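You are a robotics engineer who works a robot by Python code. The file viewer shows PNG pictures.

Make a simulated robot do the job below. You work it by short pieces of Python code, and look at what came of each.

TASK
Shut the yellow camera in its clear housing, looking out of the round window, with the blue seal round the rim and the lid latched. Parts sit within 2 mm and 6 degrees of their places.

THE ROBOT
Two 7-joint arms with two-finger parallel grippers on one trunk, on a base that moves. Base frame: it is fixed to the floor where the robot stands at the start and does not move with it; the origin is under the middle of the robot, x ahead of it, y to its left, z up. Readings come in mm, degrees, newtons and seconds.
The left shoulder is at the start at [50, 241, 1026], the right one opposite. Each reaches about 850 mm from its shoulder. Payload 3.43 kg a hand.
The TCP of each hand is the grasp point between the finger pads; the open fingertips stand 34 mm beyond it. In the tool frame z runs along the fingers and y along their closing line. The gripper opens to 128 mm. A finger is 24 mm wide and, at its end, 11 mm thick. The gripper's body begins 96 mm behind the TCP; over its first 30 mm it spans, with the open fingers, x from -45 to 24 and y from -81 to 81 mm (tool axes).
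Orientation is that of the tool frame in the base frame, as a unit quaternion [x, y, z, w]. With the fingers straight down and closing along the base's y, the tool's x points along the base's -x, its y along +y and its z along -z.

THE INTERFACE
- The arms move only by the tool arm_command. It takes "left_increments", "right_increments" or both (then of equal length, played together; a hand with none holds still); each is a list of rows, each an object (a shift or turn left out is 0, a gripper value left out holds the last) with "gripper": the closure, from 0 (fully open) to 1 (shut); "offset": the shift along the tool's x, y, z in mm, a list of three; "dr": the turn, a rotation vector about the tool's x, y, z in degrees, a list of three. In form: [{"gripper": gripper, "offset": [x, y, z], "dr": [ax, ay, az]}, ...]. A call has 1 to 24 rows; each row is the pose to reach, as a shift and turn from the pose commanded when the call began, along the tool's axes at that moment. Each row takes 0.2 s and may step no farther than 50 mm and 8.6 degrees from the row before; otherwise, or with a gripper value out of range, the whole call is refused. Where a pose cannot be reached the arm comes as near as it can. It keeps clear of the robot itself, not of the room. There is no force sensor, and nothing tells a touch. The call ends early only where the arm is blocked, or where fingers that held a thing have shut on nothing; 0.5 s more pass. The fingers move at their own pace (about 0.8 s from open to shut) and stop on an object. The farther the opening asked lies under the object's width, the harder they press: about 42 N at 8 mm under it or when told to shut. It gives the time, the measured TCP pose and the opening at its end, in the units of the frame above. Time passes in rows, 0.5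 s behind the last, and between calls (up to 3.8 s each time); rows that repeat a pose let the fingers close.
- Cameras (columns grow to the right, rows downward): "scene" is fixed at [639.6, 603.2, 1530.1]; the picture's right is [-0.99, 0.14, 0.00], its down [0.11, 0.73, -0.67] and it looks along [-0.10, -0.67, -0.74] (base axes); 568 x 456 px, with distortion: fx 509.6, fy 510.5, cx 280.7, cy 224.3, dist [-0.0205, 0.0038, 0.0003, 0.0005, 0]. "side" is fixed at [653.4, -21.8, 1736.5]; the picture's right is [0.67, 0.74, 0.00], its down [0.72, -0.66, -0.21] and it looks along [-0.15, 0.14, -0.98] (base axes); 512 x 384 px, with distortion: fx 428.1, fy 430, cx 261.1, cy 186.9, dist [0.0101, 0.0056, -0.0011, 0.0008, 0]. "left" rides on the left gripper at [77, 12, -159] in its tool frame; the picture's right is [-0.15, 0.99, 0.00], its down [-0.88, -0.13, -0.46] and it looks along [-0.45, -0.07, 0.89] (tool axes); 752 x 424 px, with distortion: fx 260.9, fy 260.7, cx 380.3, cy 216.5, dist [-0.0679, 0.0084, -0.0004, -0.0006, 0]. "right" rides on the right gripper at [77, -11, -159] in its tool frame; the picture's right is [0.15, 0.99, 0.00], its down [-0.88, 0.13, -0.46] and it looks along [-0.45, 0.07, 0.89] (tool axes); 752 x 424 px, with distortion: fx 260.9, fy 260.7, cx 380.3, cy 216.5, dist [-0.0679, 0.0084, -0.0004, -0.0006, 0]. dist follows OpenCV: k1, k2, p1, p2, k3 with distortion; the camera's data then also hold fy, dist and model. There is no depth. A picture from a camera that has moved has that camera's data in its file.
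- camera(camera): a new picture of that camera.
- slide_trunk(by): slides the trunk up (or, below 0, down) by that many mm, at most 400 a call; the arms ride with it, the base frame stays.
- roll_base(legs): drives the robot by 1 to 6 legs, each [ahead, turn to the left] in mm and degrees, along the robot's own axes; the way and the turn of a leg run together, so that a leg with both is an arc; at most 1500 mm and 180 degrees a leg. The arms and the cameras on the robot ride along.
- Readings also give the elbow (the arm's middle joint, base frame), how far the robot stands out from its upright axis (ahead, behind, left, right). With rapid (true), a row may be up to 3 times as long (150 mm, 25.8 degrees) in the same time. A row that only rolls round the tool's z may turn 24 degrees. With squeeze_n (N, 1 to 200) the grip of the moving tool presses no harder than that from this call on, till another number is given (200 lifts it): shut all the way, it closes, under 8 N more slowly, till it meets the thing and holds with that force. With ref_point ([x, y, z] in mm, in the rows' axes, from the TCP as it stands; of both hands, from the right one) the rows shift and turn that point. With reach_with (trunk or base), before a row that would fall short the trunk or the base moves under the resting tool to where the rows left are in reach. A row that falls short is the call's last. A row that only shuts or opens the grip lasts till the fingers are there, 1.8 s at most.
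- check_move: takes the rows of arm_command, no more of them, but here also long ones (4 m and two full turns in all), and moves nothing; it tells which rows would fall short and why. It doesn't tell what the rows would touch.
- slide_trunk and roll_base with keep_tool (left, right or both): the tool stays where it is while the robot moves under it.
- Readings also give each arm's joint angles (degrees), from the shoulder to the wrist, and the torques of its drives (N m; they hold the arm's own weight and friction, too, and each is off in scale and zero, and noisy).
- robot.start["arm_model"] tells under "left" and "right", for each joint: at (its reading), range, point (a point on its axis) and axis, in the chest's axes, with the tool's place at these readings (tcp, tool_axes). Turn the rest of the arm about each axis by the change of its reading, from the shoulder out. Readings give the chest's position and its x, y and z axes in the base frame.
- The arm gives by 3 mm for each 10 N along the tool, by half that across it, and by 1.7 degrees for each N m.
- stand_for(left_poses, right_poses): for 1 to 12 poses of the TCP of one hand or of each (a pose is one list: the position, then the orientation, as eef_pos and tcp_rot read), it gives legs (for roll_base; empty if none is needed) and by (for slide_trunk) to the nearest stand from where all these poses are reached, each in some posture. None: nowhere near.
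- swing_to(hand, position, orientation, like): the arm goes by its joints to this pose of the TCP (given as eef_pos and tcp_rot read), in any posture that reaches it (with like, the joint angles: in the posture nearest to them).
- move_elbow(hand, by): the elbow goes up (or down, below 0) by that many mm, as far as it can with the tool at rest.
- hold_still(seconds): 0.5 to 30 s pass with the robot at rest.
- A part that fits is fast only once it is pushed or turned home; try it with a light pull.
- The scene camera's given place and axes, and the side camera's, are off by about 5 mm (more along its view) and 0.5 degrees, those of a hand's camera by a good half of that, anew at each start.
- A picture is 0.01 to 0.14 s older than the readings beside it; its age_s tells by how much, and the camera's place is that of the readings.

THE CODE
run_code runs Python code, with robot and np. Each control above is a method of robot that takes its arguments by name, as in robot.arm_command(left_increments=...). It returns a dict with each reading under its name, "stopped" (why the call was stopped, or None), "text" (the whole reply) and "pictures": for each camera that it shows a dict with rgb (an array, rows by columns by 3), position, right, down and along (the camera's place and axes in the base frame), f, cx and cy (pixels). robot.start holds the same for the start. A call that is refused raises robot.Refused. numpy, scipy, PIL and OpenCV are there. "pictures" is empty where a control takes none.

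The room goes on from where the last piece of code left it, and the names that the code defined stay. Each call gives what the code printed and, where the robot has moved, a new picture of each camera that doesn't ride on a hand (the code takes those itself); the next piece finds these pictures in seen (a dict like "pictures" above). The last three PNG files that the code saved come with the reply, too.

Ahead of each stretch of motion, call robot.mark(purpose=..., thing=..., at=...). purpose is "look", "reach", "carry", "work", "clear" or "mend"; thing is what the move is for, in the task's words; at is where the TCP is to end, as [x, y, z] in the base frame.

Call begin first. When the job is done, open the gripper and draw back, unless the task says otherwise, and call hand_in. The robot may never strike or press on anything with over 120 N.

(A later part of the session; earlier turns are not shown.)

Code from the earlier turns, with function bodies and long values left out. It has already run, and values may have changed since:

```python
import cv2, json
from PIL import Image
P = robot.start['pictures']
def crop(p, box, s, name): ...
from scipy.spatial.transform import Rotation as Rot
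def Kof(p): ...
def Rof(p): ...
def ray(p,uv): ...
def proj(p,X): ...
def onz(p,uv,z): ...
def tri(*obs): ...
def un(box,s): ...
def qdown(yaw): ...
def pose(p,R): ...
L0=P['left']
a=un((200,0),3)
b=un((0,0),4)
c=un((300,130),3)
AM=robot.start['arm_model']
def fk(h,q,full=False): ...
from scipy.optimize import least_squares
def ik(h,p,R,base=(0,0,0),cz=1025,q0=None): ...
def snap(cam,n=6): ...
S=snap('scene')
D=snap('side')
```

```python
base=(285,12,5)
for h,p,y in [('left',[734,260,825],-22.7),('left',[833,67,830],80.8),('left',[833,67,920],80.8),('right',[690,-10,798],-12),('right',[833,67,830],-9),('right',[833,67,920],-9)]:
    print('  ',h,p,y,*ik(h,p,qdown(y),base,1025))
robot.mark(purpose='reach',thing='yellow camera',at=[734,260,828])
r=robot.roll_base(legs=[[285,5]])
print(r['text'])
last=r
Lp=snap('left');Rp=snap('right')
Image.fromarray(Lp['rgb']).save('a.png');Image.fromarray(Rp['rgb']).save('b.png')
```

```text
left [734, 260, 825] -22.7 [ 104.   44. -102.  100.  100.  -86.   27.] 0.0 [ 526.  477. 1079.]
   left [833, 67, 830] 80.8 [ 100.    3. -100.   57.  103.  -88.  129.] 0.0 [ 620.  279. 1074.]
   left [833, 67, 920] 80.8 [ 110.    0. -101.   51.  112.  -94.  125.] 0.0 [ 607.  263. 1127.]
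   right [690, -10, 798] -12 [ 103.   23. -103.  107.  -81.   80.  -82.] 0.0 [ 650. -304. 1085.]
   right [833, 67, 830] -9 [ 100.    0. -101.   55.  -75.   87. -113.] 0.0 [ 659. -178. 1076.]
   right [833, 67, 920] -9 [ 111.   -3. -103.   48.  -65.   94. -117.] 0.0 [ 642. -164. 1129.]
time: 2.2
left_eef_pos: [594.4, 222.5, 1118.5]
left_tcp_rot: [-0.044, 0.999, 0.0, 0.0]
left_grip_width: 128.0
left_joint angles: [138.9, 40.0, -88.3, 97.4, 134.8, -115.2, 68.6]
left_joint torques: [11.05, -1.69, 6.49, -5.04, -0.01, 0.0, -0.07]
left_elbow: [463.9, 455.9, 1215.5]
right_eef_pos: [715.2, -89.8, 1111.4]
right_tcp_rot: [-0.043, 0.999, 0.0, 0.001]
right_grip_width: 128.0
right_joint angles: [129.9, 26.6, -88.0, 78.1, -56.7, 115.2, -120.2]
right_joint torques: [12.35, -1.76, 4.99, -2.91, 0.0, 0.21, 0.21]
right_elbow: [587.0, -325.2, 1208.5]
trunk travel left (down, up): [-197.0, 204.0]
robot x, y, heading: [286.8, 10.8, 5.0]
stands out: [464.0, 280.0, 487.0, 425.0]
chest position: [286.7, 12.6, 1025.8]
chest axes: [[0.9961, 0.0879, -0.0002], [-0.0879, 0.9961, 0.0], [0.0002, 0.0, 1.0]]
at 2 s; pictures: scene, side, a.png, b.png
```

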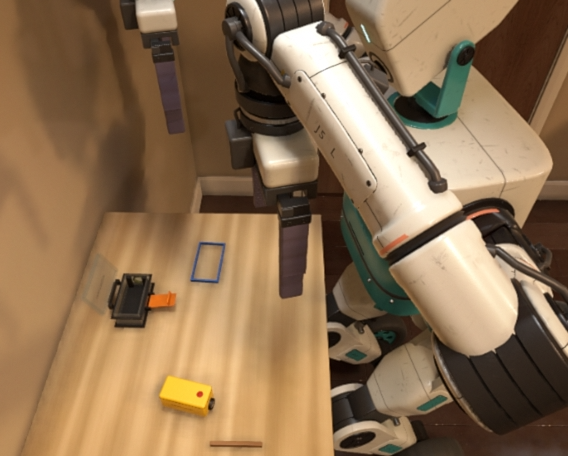

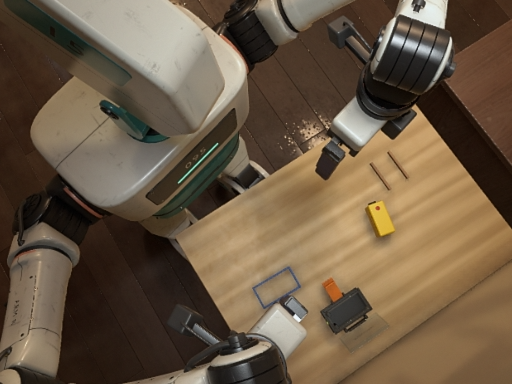

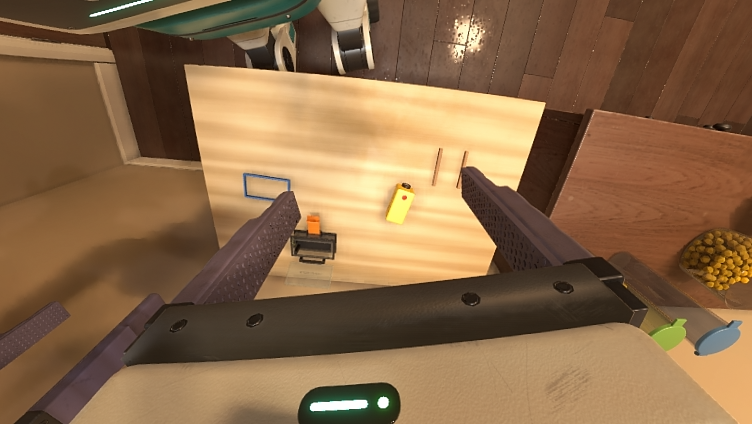

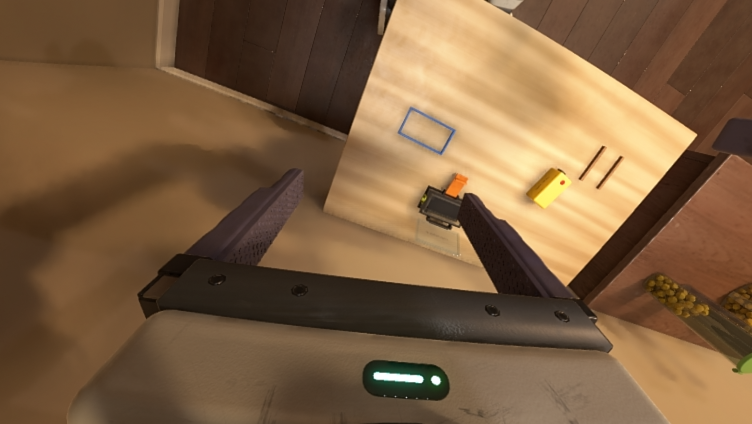

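```python
from scipy.spatial.transform import Slerp
from scipy.interpolate import PchipInterpolator, CubicSpline
shots={'S0':S,'D0':D}
def keep(name,p,h=None,rd=None):
    rd=rd or last
    if h: p['hand']=h;p['tcp']=np.array(rd[h+'_eef_pos']);p['rot']=Rot.from_quat(rd[h+'_tcp_rot']);p['w']=rd[h+'_grip_width']
    shots[name]=p; return p
keep('L0',P['left'],'left',robot.start);keep('R0',P['right'],'right',robot.start);keep('L1',Lp,'left');keep('R1',Rp,'right')
def meas(h): return np.array(last[h+'_eef_pos'],float),Rot.from_quat(last[h+'_tcp_rot'])
cmd={h:meas(h) for h in ('left','right')}
def clos(w): return float(np.clip(1-w/128,0,1))
def to_rows(h,poses):
    p0,R0=cmd[h];rows=[]
    for p,R,g in poses:
        row={'offset':R0.inv().apply(np.array(p,float)-p0).tolist(),'dr':(R0.inv()*R).as_rotvec(degrees=True).tolist()}
        if g is not None: row['gripper']=clos(g)
        rows.append(row)
    return rows
def ease(n,a=0.25):
    t=(np.arange(n)+.5)/n; v=np.minimum(1,np.minimum(t,1-t)/a+0.05); s=np.cumsum(v); return s/s[-1]
def path(h,wps,n,g=None,start=None,a=0.25):
    W=[start or cmd[h]]+[(np.array(p,float),R) for p,R in wps]
    d=[0]
    for i in range(1,len(W)):
        d.append(d[-1]+max(1e-3,np.hypot(np.linalg.norm(W[i][0]-W[i-1][0]),4*np.degrees((W[i-1][1].inv()*W[i][1]).magnitude()))))
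    d=np.array(d)/d[-1]
    f=PchipInterpolator(d,np.array([w[0] for w in W]));sl=Slerp(d,Rot.concatenate([w[1] for w in W]))
    return [(f(s),sl(min(s,1)),g) for s in ease(n,a)]
def steps(h,poses):
    W=[cmd[h]]+[(p,R) for p,R,g in poses]
    return len(poses),max(np.linalg.norm(W[i+1][0]-W[i][0]) for i in range(len(poses))).round(1),max(np.degrees((W[i][1].inv()*W[i+1][1]).magnitude()) for i in range(len(poses))).round(1)
def show(h):
    p,R=meas(h);print(h,'pos',p,'cmd',np.round(cmd[h][0],1),'rot err',(R*cmd[h][1].inv()).as_rotvec(degrees=True).round(2),'w',last[h+'_grip_width'],'q',last[h+'_joint angles'],'tau',last[h+'_joint torques'])
def go(left=None,right=None,check=False,**kw):
    global last
    args={}
    for h,ps in (('left',left),('right',right)):
        if ps: args[h+'_increments']=to_rows(h,ps);print(h,'steps',steps(h,ps))
    if check:
        print(robot.check_move(**args)['text']);return
    r=robot.arm_command(**args,**kw);last=r
    for h,ps in (('left',left),('right',right)):
        if ps:
            cmd[h]=(np.array(ps[-1][0],float),ps[-1][1]) if not r['stopped'] else meas(h)
            show(h)
    print('t',r['time'],'stopped',r['stopped'],'chest',r['chest position'])
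    if r['stopped']: print(r['text'])
    return r
print(onz(Lp,(404.5,197.5),803),onz(Rp,(562,182.5),803))
ps=path('left',[([736,260,885],qdown(-22.7))],11,g=62)
go(left=ps,check=True)
robot.mark(purpose='reach',thing='yellow camera',at=[736,260,828])
r=go(left=ps)
p=keep('L2',snap('left'),'left');Image.fromarray(p['rgb']).save('a.png');crop(p,(280,110,480,290),5,'b.png')
```

```text
[720.36 264.35 803.  ] [717.84 275.71 803.  ]
left steps (11, np.float64(32.2), np.float64(3.2))
every row is in reach
left steps (11, np.float64(32.2), np.float64(3.2))
left pos [733.9 262.1 886.2] cmd [736. 260. 885.] rot err [-0.18  0.27 -0.03] w 61.6 q [111.4, 43.2, -101.4, 97.8, 106.1, -91.4, 25.6] tau [16.07, -1.23, 9.47, -1.67, 0.05, 0.0, 0.01]
t 5.2 stopped None chest [287.1, 12.6, 1026.2]
at 5 s; pictures: scene, side, a.png, b.png
```

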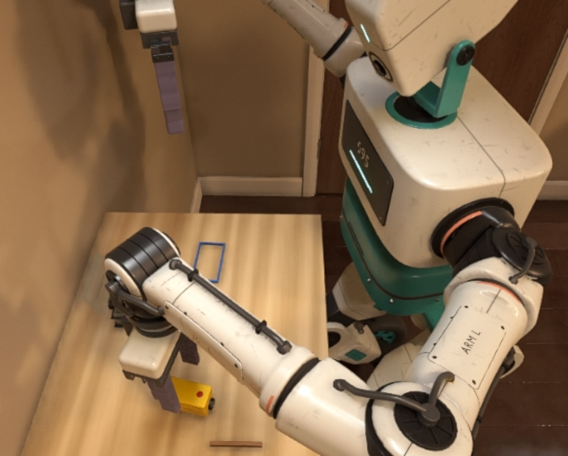

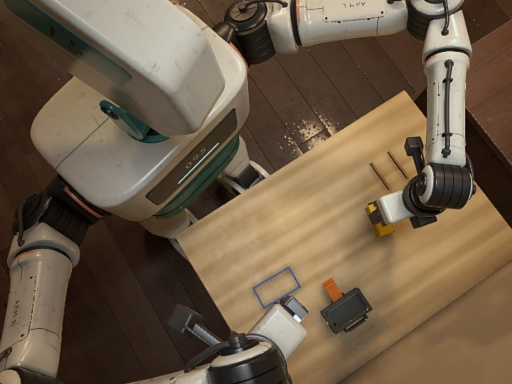

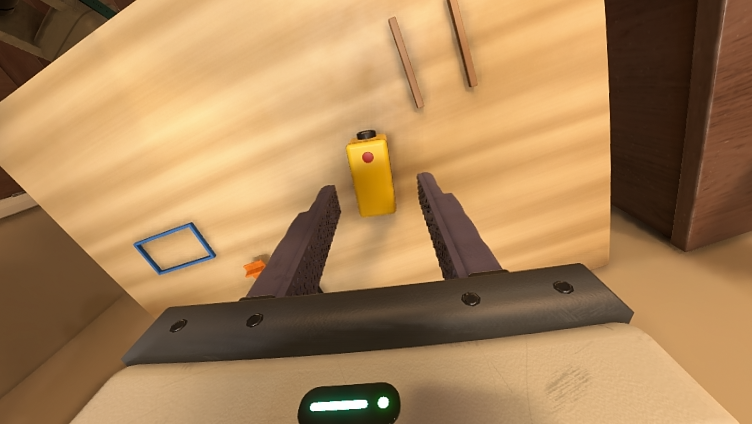

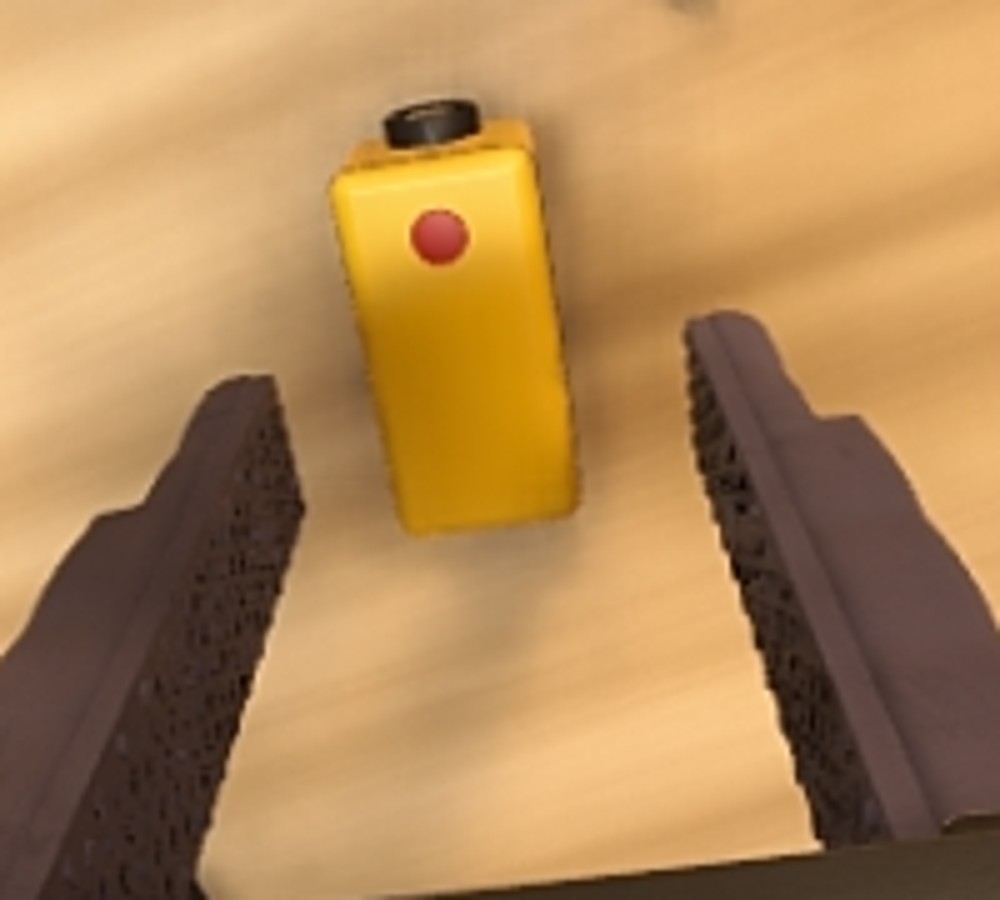

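```python
def handeye(p): 
    return p['rot'].inv().apply(p['position']-p['tcp']), p['rot'].inv()*Rot.from_matrix(Rof(p).T)
for k in ['L0','L1','L2','R0','R1']:
    t,R=handeye(shots[k]);print(k,t,R.as_rotvec(degrees=True))
for i in range(3):
    r=robot.camera(camera='left');print(r['pictures']['left']['position'],r['text'][:200].replace('\n',' | '))
def view(p,box,s,name=None,pts=(),lines=(),gamma=1.0,grid=True):
    im=np.array(Image.fromarray(p['rgb']).crop(box).resize(((box[2]-box[0])*s,(box[3]-box[1])*s),Image.BICUBIC))
    im=(255*(im/255.)**gamma).astype(np.uint8).copy()
    T=lambda uv:(int(round(((uv[0]-box[0]+.5)*s-.5)*16)),int(round(((uv[1]-box[1]+.5)*s-.5)*16)))
    for uv in pts: cv2.circle(im,T(uv),40,(0,255,0),-1,cv2.LINE_AA,4)
    for l in lines:
        col=l[2] if len(l)>2 else (0,255,0)
        cv2.line(im,T(l[0]),T(l[1]),col,1,cv2.LINE_AA,4)
    if name: Image.fromarray(im).save(name)
    return im
def fing(p):
    w=p['w']/2;L=[]
    W=lambda x:p['tcp']+p['rot'].apply(x)
    for s in (-1,1):
        for A,B in [((12,s*w,34),(-12,s*w,34)),((12,s*w,34),(12,s*w,-20)),((-12,s*w,34),(-12,s*w,-20)),((12,s*w,34),(12,s*(w+11),34))]:
            L.append(tuple(proj(p,[W(A),W(B)])))
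    return L
p=shots['L2'];view(p,(290,160,470,280),7,'a.png',lines=fing(p),gamma=.7)
p=shots['L1'];view(p,(250,150,520,270),5,'b.png',lines=fing(p),gamma=.7)
p=shots['R1'];view(p,(250,150,520,270),5,'c.png',lines=fing(p),gamma=.7)
```

```text
L0 [  77.68   12.16 -159.3 ] [-20.13 -23.37  96.4 ]
L1 [  76.74   13.2  -159.9 ] [-20.   -23.27  96.33]
L2 [  76.33   12.79 -160.52] [-20.15 -23.19  96.19]
R0 [  76.4  -10.5 -160.2] [-22.32 -19.27  80.04]
R1 [  75.55  -11.54 -159.15] [-22.27 -19.09  79.84]
[ 669.2  303.9 1046.9] taken
[ 669.2  303.9 1046.9] taken
[ 669.2  303.9 1046.9] taken
at 5 s; pictures: a.png, b.png, c.png
```

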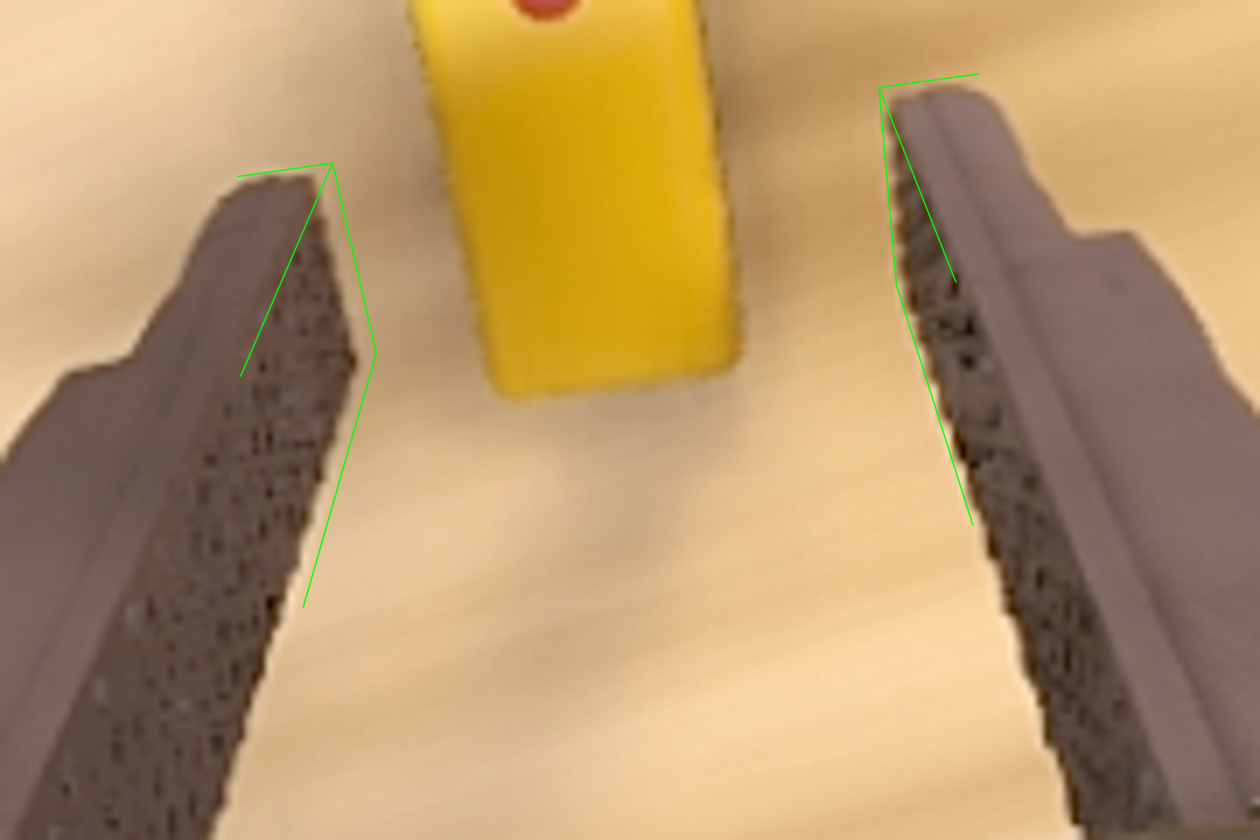

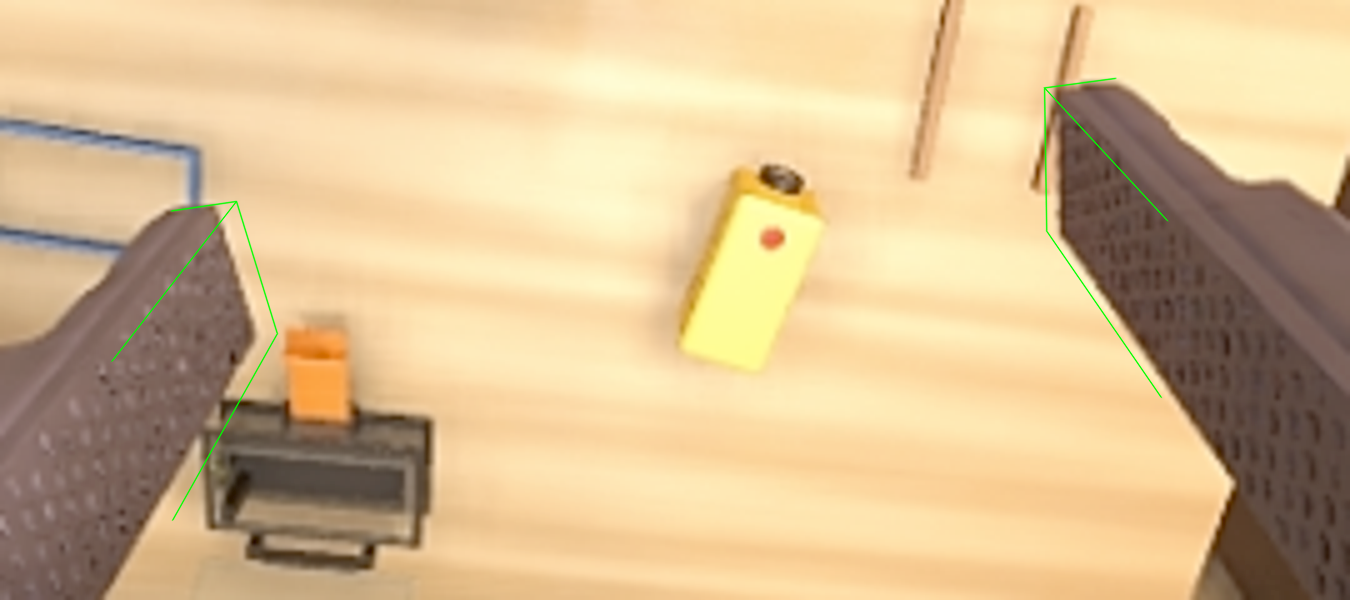

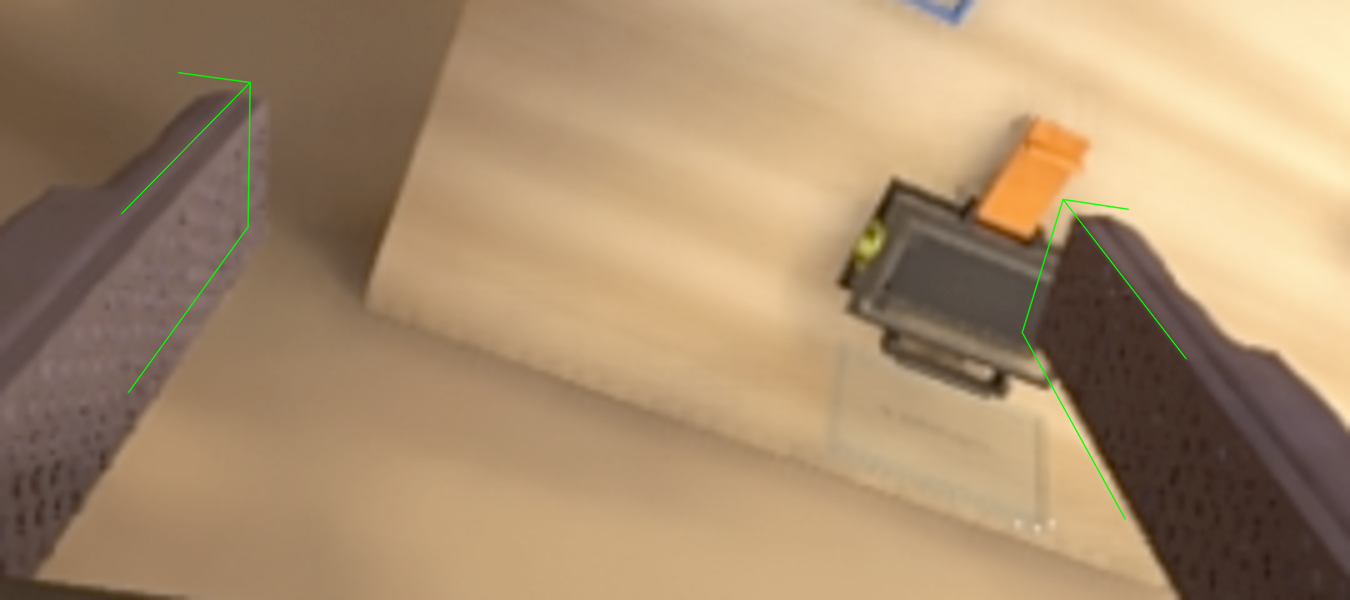

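```python
from scipy.ndimage import map_coordinates, gaussian_filter1d
HE={h:(np.array(t,float),Rot.concatenate([handeye(shots[k])[1] for k in ks]).mean()) for h,t,ks in [('left',[77,12.2,-159.4],['L0','L1','L2']),('right',[76.6,-11,-159.4],['R0','R1'])]}
PAR={};PRI={}
def addp(n,v,sig):
    PAR[n]=np.array(v,float);PRI[n]=(np.array(v,float),np.array(sig,float)*np.ones(len(v)))
addp('cS',[0]*6,[4,4,10,.4,.4,.4]);addp('cD',[0]*6,[4,4,10,.4,.4,.4])
addp('cleft',[0]*6,[2.5,2.5,6,.25,.25,.25]);addp('cright',[0]*6,[2.5,2.5,6,.25,.25,.25])
def regshot(k):
    p=shots[k];t,R=HE[p['hand']]
    Rt=Rot.from_matrix(Rof(p).T)*R.inv(); pt=p['position']-Rt.apply(t)
    p['tcp_c']=pt;p['rot_c']=Rt
    p['tcp0']=(pt+p['tcp'])/2;p['rot0']=Rot.concatenate([Rt,p['rot']]).mean()
    addp('n'+k,[0]*6,[.45,.45,.45,.08,.08,.08])
for k in ['L0','L1','L2','R0','R1']: regshot(k);print(k,shots[k]['tcp_c'],shots[k]['tcp'],(shots[k]['rot_c']*qdown(0).inv()).as_rotvec(degrees=True),(shots[k]['rot']*qdown(0).inv()).as_rotvec(degrees=True))
def rv(v): return cv2.Rodrigues(np.radians(np.array(v,float)))[0]
def toolpose(k,Q=None):
    Q=Q or PAR;p=shots[k];n=Q['n'+k]; return p['tcp0']+n[:3], rv(n[3:])@p['rot0'].as_matrix()
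def campose(k,Q=None):
    Q=Q or PAR;p=shots[k]
    if 'hand' in p:
        T,A=toolpose(k,Q);t,R=HE[p['hand']];c=Q['c'+p['hand']];R0=A@R.as_matrix();o=T+A@t
    else:
        c=Q['c'+k[0]];R0=Rof(p).T;o=p['position']
    return o+R0@c[:3],R0@rv(c[3:])
def cal(k):
    p=dict(shots[k]);o,R=campose(k);p['position']=o;p['right'],p['down'],p['along']=R.T
    if 'hand' in p:
        T,A=toolpose(k);p['tcp']=T;p['rot']=Rot.from_matrix(A)
    return p
def frame(x,y,z,yaw):
    R=rv([0,0,yaw]);o=np.array([x,y,z]);return lambda *v:o+R@np.array(v,float)
addp('table',[456,-104,763,-9.2,645],[50,50,50,5,50])
addp('seal',[690,-10,-12,24,45,2],[50,50,5,5,5,.3])  # centre, yaw, half sizes of centre line, half height
addp('cam',[736,260,-22.7,35.5,17,38,-23],[50,50,10,5,5,10,10])
addp('fin',[0.3,12,34],[.5,.3,.3])
def g_table(i):
    def f(Q,k):
        t=Q['table'];F=frame(*t[:4]);W=t[4]
        return [(F(0,0,0),F(0,W,0)),(F(0,0,0),F(440,0,0)),(F(0,W,0),F(440,W,0))][i]
    return f
def g_seal(i):
    def f(Q,k):
        s=Q['seal'];F=frame(s[0],s[1],Q['table'][2]+s[5],s[2]);C=[(-1,-1),(1,-1),(1,1),(-1,1),(-1,-1)]
        return F(C[i][0]*s[3],C[i][1]*s[4],0),F(C[i+1][0]*s[3],C[i+1][1]*s[4],0)
    return f
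def g_red(Q,k):
    c=Q['cam'];return (frame(c[0],c[1],Q['table'][2],c[2])(c[6],0,c[5]+.5),)
def g_fin(s,i):
    def f(Q,k):
        T,A=toolpose(k,Q);e,hw,z=Q['fin'];w=s*(shots[k]['w']/2+e)
        E=[((hw,w,z),(-hw,w,z)),((-hw,w,z),(-hw,w,-25)),((hw,w,z),(hw,w+s*6,z))][i]
        return T+A@np.array(E[0]),T+A@np.array(E[1])
    return f
OBS={}
def norm_pts(p,uv): return cv2.undistortPointsIter(np.array(uv,float).reshape(-1,1,2),Kof(p),np.array(p['dist'],float),None,None,(3,50,1e-9))[:,0]
def feat(p,kind):
    im=p['rgb'].astype(float)
    if kind=='blue': return im[...,2]-im[...,0]
    if kind=='B': return im[...,2]
    if kind=='yel': return (im[...,0]+im[...,1])/2-im[...,2]*1.6
    return im@[.3,.59,.11]
def measure(k,name,g,rng=(.15,.85),kind='gray',mode='edge',R=4,n=12,sig=.35,pol=0,thr=4):
    p=cal(k);A,B=g(PAR,k);I=feat(p,kind);out=[]
    for t in np.linspace(*rng,n):
        X=A+(B-A)*t
        if (X-p['position'])@p['along']<20: continue
        u,u2=proj(p,[X,X+(B-A)*.01]);d=(u2-u)/np.linalg.norm(u2-u);nn=np.array([-d[1],d[0]])
        if not(R+2<u[0]<I.shape[1]-R-2 and R+2<u[1]<I.shape[0]-R-2): continue
        s=np.arange(-R,R+.01,.1)
        pr=np.mean([map_coordinates(I,[u[1]+s*nn[1]+j*d[1],u[0]+s*nn[0]+j*d[0]],order=1) for j in(-1,0,1)],0)
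        if mode=='edge':
            gr=gaussian_filter1d(pr,5,order=1,mode='nearest')*10;gr=np.abs(gr) if pol==0 else gr*pol
            i=gr.argmax()
            if i<3 or i>len(s)-4 or gr[i]<thr: continue
            out.append((t,s[i],u+s[i]*nn))
        else:
            w=np.clip(pr-(pr.max()+max(pr[0],pr[-1]))/2,0,None)
            if pr.max()-max(pr[0],pr[-1])<20: continue
            c=(w*s).sum()/w.sum();out.append((t,c,u+c*nn))
    if len(out)<3: OBS.pop((k,name),None);print('none',k,name);return
    t=np.array([o[0] for o in out]);c=np.array([o[1] for o in out])
    from scipy.stats import theilslopes
    m=theilslopes(c,t)[0];e=c-m*t;ok=np.abs(e-np.median(e))<.8
    uv=np.array([o[2] for o in out])[ok]
    if len(uv)<3: OBS.pop((k,name),None);print('none',k,name);return
    OBS[k,name]=(g,norm_pts(p,uv),sig*np.sqrt(len(uv)/2),uv)
def point(k,name,g,uv,sig=.35): OBS[k,name]=(g,norm_pts(shots[k],[uv]),sig,np.array([uv],float))
def resid(Q,keys):
    cp={};out=[]
    for key in keys:
        k=key[0];g,x,sig,_=OBS[key]
        if k not in cp: cp[k]=campose(k,Q)
        o,R=cp[k];X=[(v-o)@R for v in g(Q,k)];f=shots[k]['f']
        if len(X)==1: r=(X[0][:2]/X[0][2]-x[0])*f
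        else:
            l=np.cross(X[0],X[1]);r=(x@l[:2]+l[2])/np.hypot(l[0],l[1])*f
        out.append(r)
    return out
SD={}
def solve(free=None,keys=None,verbose=True):
    free=free or list(PAR);keys=keys or list(OBS);sz=np.cumsum([0]+[len(PAR[n]) for n in free])
    def unp(x):
        Q=dict(PAR);Q.update({n:x[sz[i]:sz[i+1]] for i,n in enumerate(free)});return Q
    def f(x):
        Q=unp(x);rs=resid(Q,keys)
        rs=[r/OBS[k][2]/(1+np.mean(r**2)/1.0)**.25 for r,k in zip(rs,keys)]
        return np.concatenate(rs+[(Q[n]-PRI[n][0])/PRI[n][1] for n in free]+[e(Q) for e in EXTRA.values()])
    r=least_squares(f,np.concatenate([PAR[n] for n in free]),method='lm',max_nfev=4000,xtol=1e-5,ftol=1e-5,diff_step=None)
    PAR.update(unp(r.x));sd=np.sqrt(np.diag(np.linalg.inv(r.jac.T@r.jac)))
    for i,n in enumerate(free):
        SD[n]=sd[sz[i]:sz[i+1]]
        if verbose: print(n,PAR[n],'+-',SD[n])
    if verbose: print('cost',2*r.cost,'bad:',[(k,round(float(np.sqrt(np.mean(e**2))),2)) for k,e in zip(keys,resid(PAR,keys)) if np.sqrt(np.mean(e**2))>.55])
EXTRA={}
def redc(k):
    p=cal(k);u=proj(p,g_red(PAR,k))[0].round().astype(int);im=p['rgb'][u[1]-14:u[1]+15,u[0]-14:u[0]+15].astype(float)
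    m=((im[...,0]-im[...,1])>85)&(im[...,1]-im[...,2]<55)
    n,lab,st,ce=cv2.connectedComponentsWithStats(m.astype(np.uint8));i=1+st[1:,4].argmax()
    m=cv2.dilate((lab==i).astype(np.uint8),np.ones((3,3)))>0;ring=(cv2.dilate(m.astype(np.uint8),np.ones((3,3)))>0)&~m
    G=im[...,1];w=np.clip((np.median(G[ring])-G)/(np.median(G[ring])-np.median(G[lab==i])),0,1)*m
    yy,xx=np.mgrid[-14:15,-14:15];return u+[(w*xx).sum()/w.sum(),(w*yy).sum()/w.sum()]
for k in ['S0','D0','L1','R1','L2']:
    point(k,'red',g_red,redc(k),.25);print(k,redc(k))
def meas_fin(k,R=5):
    for s in(-1,1):
        for i in range(3): measure(k,f'fin{s}{i}',g_fin(s,i),R=R,rng=(.25,.8) if i<2 else (.3,.9),n=8,sig=.4)
def meas_all(R):
    for k in ['S0','D0','L1','R0','R1','L2']:
        for i in range(4): measure(k,f'seal{i}',g_seal(i),kind='blue',mode='ridge',R=R+2,sig=.25,rng=(.2,.8))
    for k,i,rg in [('S0',0,(.03,.6)),('S0',1,(.03,.5)),('D0',0,(.03,.95)),('D0',1,(.03,.7)),('D0',2,(.03,.55)),('L1',0,(.03,.95)),('L1',1,(.03,.5)),('L1',2,(.03,.4)),('R1',0,(.35,.95)),('R1',2,(.03,.8)),('R0',0,(.03,.4)),('L2',0,(.3,.6)),('L2',2,(.4,.9))]:
        if k!='R0': measure(k,f'tab{i}',g_table(i),rng=rg,R=R+2,n=20,sig=.4)
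    for k in ['L1','L2','R1']: meas_fin(k,R)
meas_all(6);solve(verbose=False);meas_all(3);solve()
```

```text
L0 [ 324.41  182.37 1119.8 ] [ 324.9  182.6 1119.8] [-0.01 -0.08  0.01] [0.   0.   0.11]
L1 [ 594.4   223.34 1118.92] [ 594.4  222.5 1118.5] [-0.05  0.07  5.01] [0.   0.   5.04]
L2 [734.89 262.71 887.29] [733.9 262.1 886.2] [ -0.17   0.23 -22.59] [ -0.23   0.23 -22.73]
R0 [ 418.11 -140.48 1112.09] [ 417.7 -140.8 1111.2] [-0.01 -0.07 -0.12] [0. 0. 0.]
R1 [ 716.07  -90.09 1111.06] [ 715.2  -89.8 1111.4] [ 0.   -0.05  5.05] [ 0.   -0.11  4.93]
S0 [199.41 393.7 ]
D0 [377.42 207.62]
L1 [404.03 197.2 ]
R1 [562.01 182.31]
L2 [367.38 157.38]
none L2 seal0
none L2 seal2
none L2 tab0
none R1 fin-10
cS [-1.28  0.93 -0.33  0.7  -0.12 -0.1 ] +- [2.75 2.75 2.06 0.16 0.16 0.19]
cD [-1.    2.71  3.57 -0.12  0.05 -0.37] +- [3.05 3.17 1.86 0.19 0.18 0.13]
cleft [ 1.56 -0.14  6.58  0.18  0.01 -0.26] +- [0.35 0.41 0.89 0.11 0.1  0.07]
cright [-2.58 -0.56 -2.5   0.12 -0.05  0.  ] +- [0.37 0.45 0.83 0.11 0.09 0.08]
nL0 [0. 0. 0. 0. 0. 0.] +- [0.45 0.45 0.45 0.08 0.08 0.08]
nL1 [ 0.19  0.14  0.15  0.01 -0.03  0.01] +- [0.41 0.4  0.39 0.06 0.07 0.06]
nL2 [-0.06 -0.04 -0.12 -0.    0.06  0.02] +- [0.39 0.4  0.39 0.07 0.07 0.06]
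nR0 [ 0.08  0.07  0.02  0.01 -0.02  0.  ] +- [0.43 0.42 0.44 0.07 0.07 0.07]
nR1 [-0.24 -0.14 -0.03 -0.    0.02 -0.01] +- [0.39 0.4  0.43 0.07 0.07 0.07]
table [ 459.24 -106.12  779.45   -8.78  636.91] +- [0.91 0.77 1.12 0.1  1.25]
seal [692.38 -11.72 -11.93  23.8   44.75   2.29] +- [0.59 0.46 0.29 0.1  0.12 0.28]
cam [734.95 254.83 -22.62  35.5   17.    34.76 -22.96] +- [9.2  5.29 9.97 5.   5.   0.75 9.81]
fin [ 0.45 11.81 33.98] +- [0.2  0.11 0.3 ]
cost 36.1244526411843 bad: []
at 5 s; pictures: none, as the robot has not moved
```

```python
def glines(k,gs,col=(0,255,0)):
    p=cal(k);L=[]
    for g in gs:
        X=g(PAR,k)
        if len(X)==2:
            u=proj(p,[X[0]+(X[1]-X[0])*t for t in np.linspace(0,1,12)]);L+=[(u[i],u[i+1],col) for i in range(11) if np.abs(u[i:i+2]).max()<2000]
    return L
def ov(k,box,s,name,gs=None,gamma=1.,pts=True):
    if gs is None: gs=[v[0] for kk,v in OBS.items() if kk[0]==k]
    pp=[u for kk,v in OBS.items() if kk[0]==k for u in v[3]] if pts else []
    return view(cal(k),box,s,name,pts=pp,lines=glines(k,gs,(255,0,255)),gamma=gamma)
G=[g_table(i) for i in range(3)]+[g_seal(i) for i in range(4)]
GF=[g_fin(s,i) for s in(-1,1) for i in range(3)]
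ov('L2',(0,0,752,330),2,'a.png',G+GF);ov('L1',(160,40,580,300),3,'b.png',G+GF);ov('R1',(250,0,720,300),3,'c.png',G+GF)
```

```text
at 5 s; pictures: a.png, b.png, c.png
```

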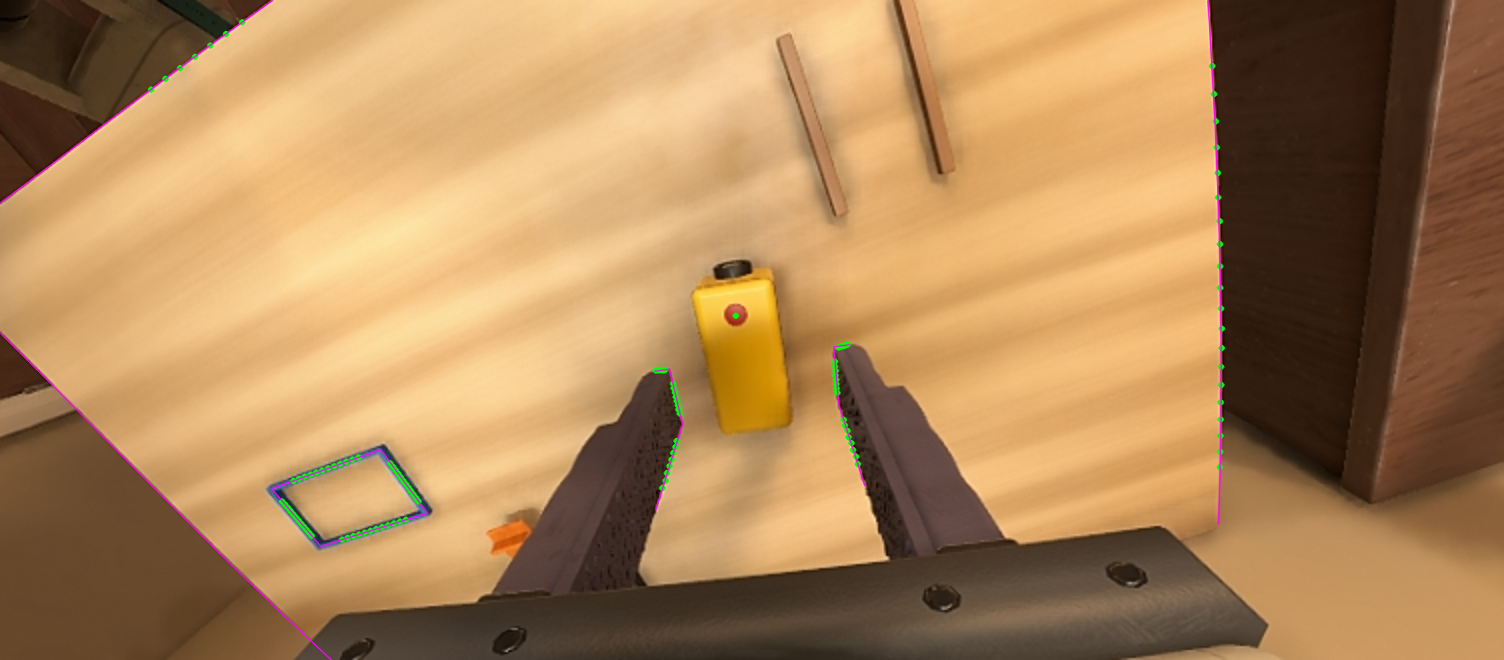

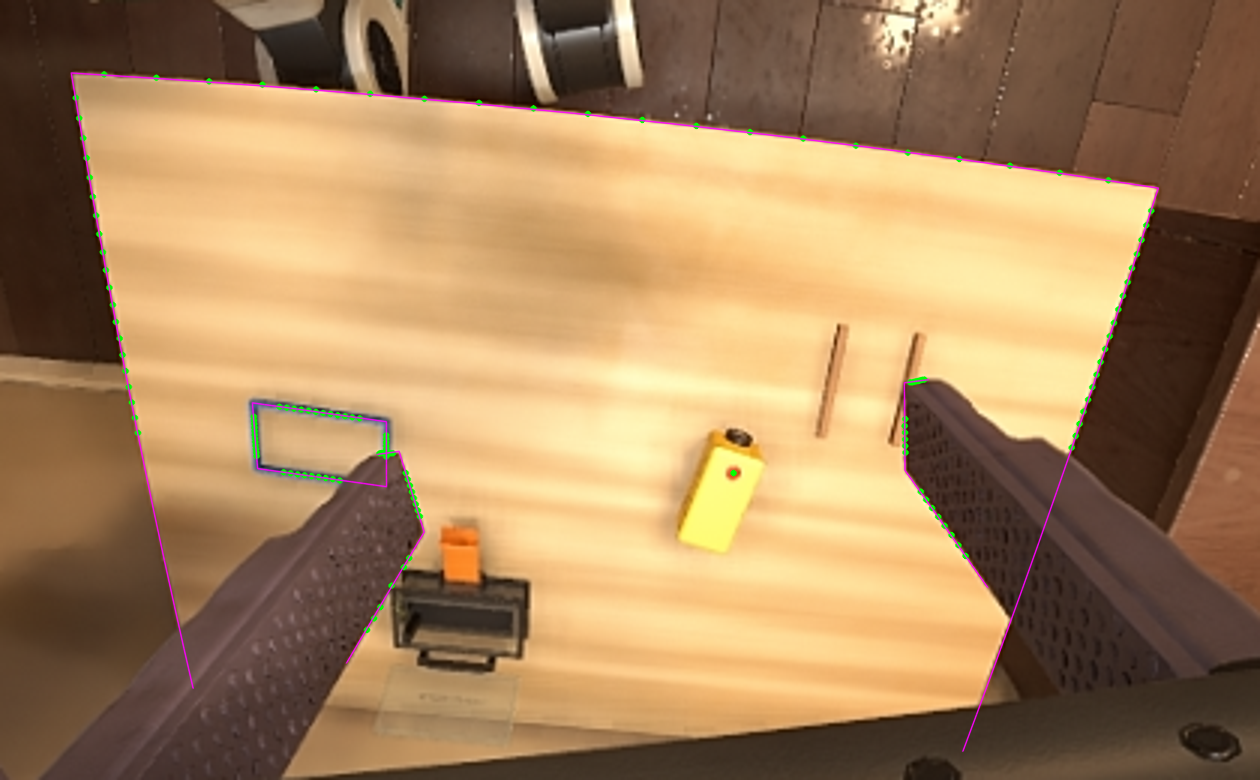

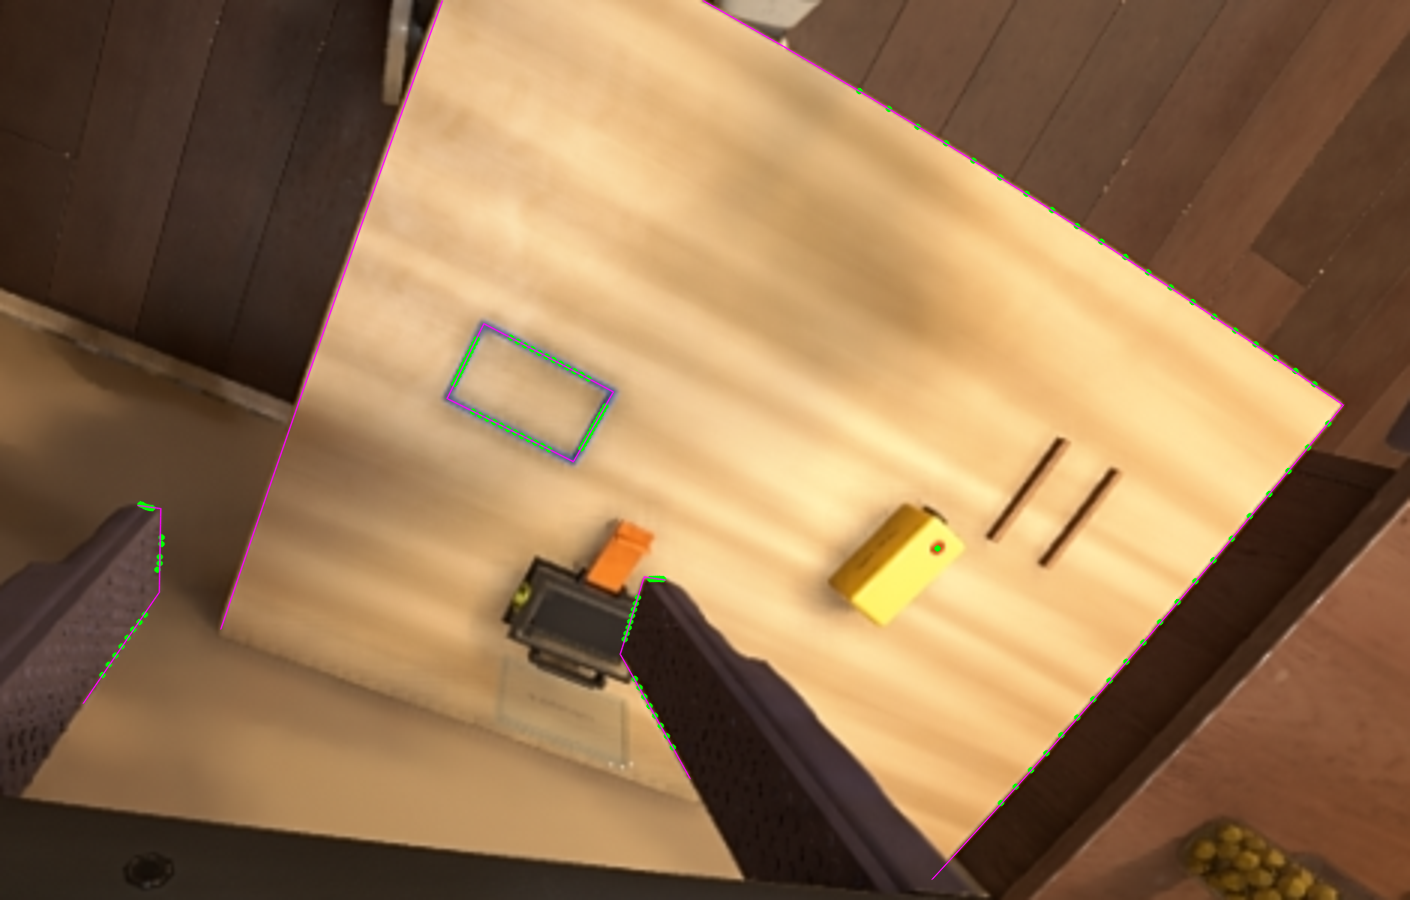

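```python
import itertools
def box_edges():
    E=[]
    for ax in range(3):
        for s1,s2 in itertools.product((-1,1),repeat=2):
            o=[i for i in range(3) if i!=ax];A=np.zeros(3);A[o[0]]=s1;A[o[1]]=s2;B=A.copy();A[ax]=-1;B[ax]=1;E.append((A,B,o,(s1,s2)))
    return E
BE=box_edges()
def cambox(Q,k):
    c=Q['cam'];return np.array([c[0],c[1],Q['table'][2]+c[5]/2]),rv([0,0,c[2]]),np.array([c[3],c[4],c[5]/2])
def g_box(bf,i,r=0):
    def f(Q,k):
        C,R,H=bf(Q,k);A=C+R@(BE[i][0]*(H-r));B=C+R@(BE[i][1]*(H-r))
        if r:
            o=campose(k,Q)[0];n=np.cross(A-o,B-o);n/=np.linalg.norm(n);n*=np.sign(n@(A-C));A=A+n*r;B=B+n*r
        return A,B
    return f
def sil(bf,k):
    C,R,H=bf(PAR,k);o=R.T@(campose(k)[0]-C)
    return [i for i,(A,B,ax,s) in enumerate(BE) if (o[ax[0]]*s[0]>H[ax[0]])!=(o[ax[1]]*s[1]>H[ax[1]])]
def meas_cam(ks,R):
    for k in ks:
        for i in sil(cambox,k):
            A,B=BE[i][:2]
            if A[0]==-1 and B[0]==-1 and A[1]!=B[1]: continue
            u=proj(cal(k),g_box(cambox,i,2.5)(PAR,k))
            if np.linalg.norm(u[0]-u[1])<9: continue
            measure(k,f'cam{i}',g_box(cambox,i,2.5),kind='yel',R=R,n=8,sig=.4)
measure('L2','tab1',g_table(1),rng=(.1,.65),n=20,sig=.4)
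measure('R1','tab1',g_table(1),rng=(.1,.6),n=20,sig=.4)
for R in (4,2.5): meas_cam(['S0','D0','L1','R1','L2'],R);solve(verbose=R<3)
ov('L2',(320,115,420,230),8,'a.png',[g_box(cambox,i) for i in range(12)])
Sc,Dc,Lc,Rc=[cal(k) for k in('S0','D0','L1','R1')]
a=un((75,245),10);b=un((310,270),11);l=un((250,150),5)
for n,obs in [('fl -x-y',[(Sc,a(772,291)),(Dc,b(110,459))]),('fl +x-y',[(Sc,a(484,284)),(Dc,b(283,712)),(Lc,l(209,528)),(Rc,l(846,312))]),('fl +x+y',[(Sc,a(360,728)),(Dc,b(690,428)),(Lc,l(420,547))]),
  ('rim +x+y',[(Sc,a(395,688)),(Dc,b(633,433))]),('rim -x+y',[(Sc,a(640,694)),(Dc,b(525,240)),(Lc,l(410,455))]),('rim -x-y',[(Sc,a(738,300)),(Dc,b(172,462)),(Rc,l(895,225))]),
  ('base -x-y',[(Sc,a(798,381)),(Lc,l(222,400)),(Rc,l(893,177))]),('base -x+y',[(Sc,a(698,820)),(Lc,l(433,418)),(Dc,b(500,192))]),
  ('hinge-y',[(Sc,a(415,355)),(Dc,b(398,678)),(Lc,l(248,556)),(Rc,l(884,346))]),('hinge+y',[(Sc,a(348,590)),(Dc,b(630,517)),(Lc,l(373,563)),(Rc,l(1002,391))]),
  ('latch-y',[(Sc,a(1012,484)),(Dc,b(129,150)),(Lc,l(286,330)),(Rc,l(1038,117))]),('latch+y',[(Sc,a(1000,608)),(Dc,b(236,81)),(Lc,l(346,332)),(Rc,l(1090,141))]),
  ('lid-y',[(Sc,a(226,80)),(Dc,b(452,918)),(Rc,l(826,458))]),('lid+y',[(Sc,a(65,525)),(Dc,b(875,622)),(Rc,l(1050,525))])]:
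    print(n,tri(*obs))
view(Lc,(275,200,355,290),11,'b.png',gamma=.7);view(Rc,(405,165,485,265),10,'c.png',gamma=.7)
```

```text
cS [-1.09  1.29 -1.91  0.75 -0.11 -0.07] +- [2.71 2.56 1.73 0.15 0.16 0.18]
cD [-0.62  2.06  3.11 -0.15 -0.01 -0.42] +- [3.01 3.1  1.75 0.19 0.18 0.12]
cleft [ 1.82 -0.11  6.57  0.2  -0.06 -0.27] +- [0.31 0.39 0.88 0.1  0.09 0.07]
cright [-2.55 -0.49 -2.48  0.14 -0.06  0.01] +- [0.37 0.45 0.82 0.11 0.09 0.08]
nL0 [0. 0. 0. 0. 0. 0.] +- [0.45 0.45 0.45 0.08 0.08 0.08]
nL1 [ 0.09  0.18  0.11  0.02 -0.01  0.05] +- [0.4  0.4  0.38 0.06 0.07 0.06]
nL2 [ 0.03 -0.07 -0.04 -0.03  0.05 -0.01] +- [0.38 0.4  0.39 0.06 0.07 0.06]
nR0 [ 0.11  0.04  0.04  0.01 -0.03 -0.  ] +- [0.43 0.42 0.44 0.07 0.07 0.07]
nR1 [-0.26 -0.15 -0.09 -0.    0.04 -0.01] +- [0.39 0.4  0.42 0.07 0.07 0.07]
table [ 458.73 -106.72  779.39   -8.79  637.25] +- [0.85 0.68 1.07 0.1  1.12]
seal [692.15 -11.98 -11.95  23.81  44.78   2.64] +- [0.57 0.44 0.29 0.1  0.12 0.24]
cam [734.19 255.32 -22.23  36.59  17.75  34.66 -22.07] +- [0.6  0.44 0.3  0.33 0.15 0.6  0.37]
fin [ 0.46 11.82 33.98] +- [0.2  0.11 0.3 ]
cost 82.56812203504755 bad: [(('L1', 'cam7'), 0.57), (('R1', 'cam8'), 0.92), (('L2', 'cam2'), 0.65)]
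fl -x-y (array([789.6,  22.5, 805.8]), [2.0, 2.0])
fl +x-y (array([841.8,  15.7, 807.1]), [1.0, 0.5, 1.0, 0.5])
fl +x+y (array([855.9, 107.7, 807.7]), [1.0, 0.5, 1.1])
rim +x+y (array([850.6,  99.5, 807.5]), [0.8, 0.8])
rim -x+y (array([809.8, 108.7, 807.6]), [2.0, 1.2, 2.6])
rim -x-y (array([797.7,  26.6, 809. ]), [0.9, 4.6, 4.8])
base -x-y (array([791.5,  24.1, 780.7]), [0.3, 0.6, 0.4])
base -x+y (array([805.6, 115.7, 781.1]), [0.6, 0.8, 0.2])
hinge-y (array([850.8,  34.2, 813.7]), [0.8, 0.9, 0.9, 1.4])
hinge+y (array([857.7,  86.7, 815.7]), [2.0, 0.9, 2.0, 0.9])
latch-y (array([749.9,  65.2, 798.5]), [0.3, 0.5, 0.5, 0.3])
latch+y (array([753.7,  89.4, 796.2]), [1.0, 0.5, 0.0, 0.7])
lid-y (array([874.1,  11. , 865.2]), [1.0, 0.1, 1.0])
lid+y (array([887.5, 102.2, 865.2]), [1.5, 1.7, 3.0])
at 5 s; pictures: a.png, b.png, c.png
```

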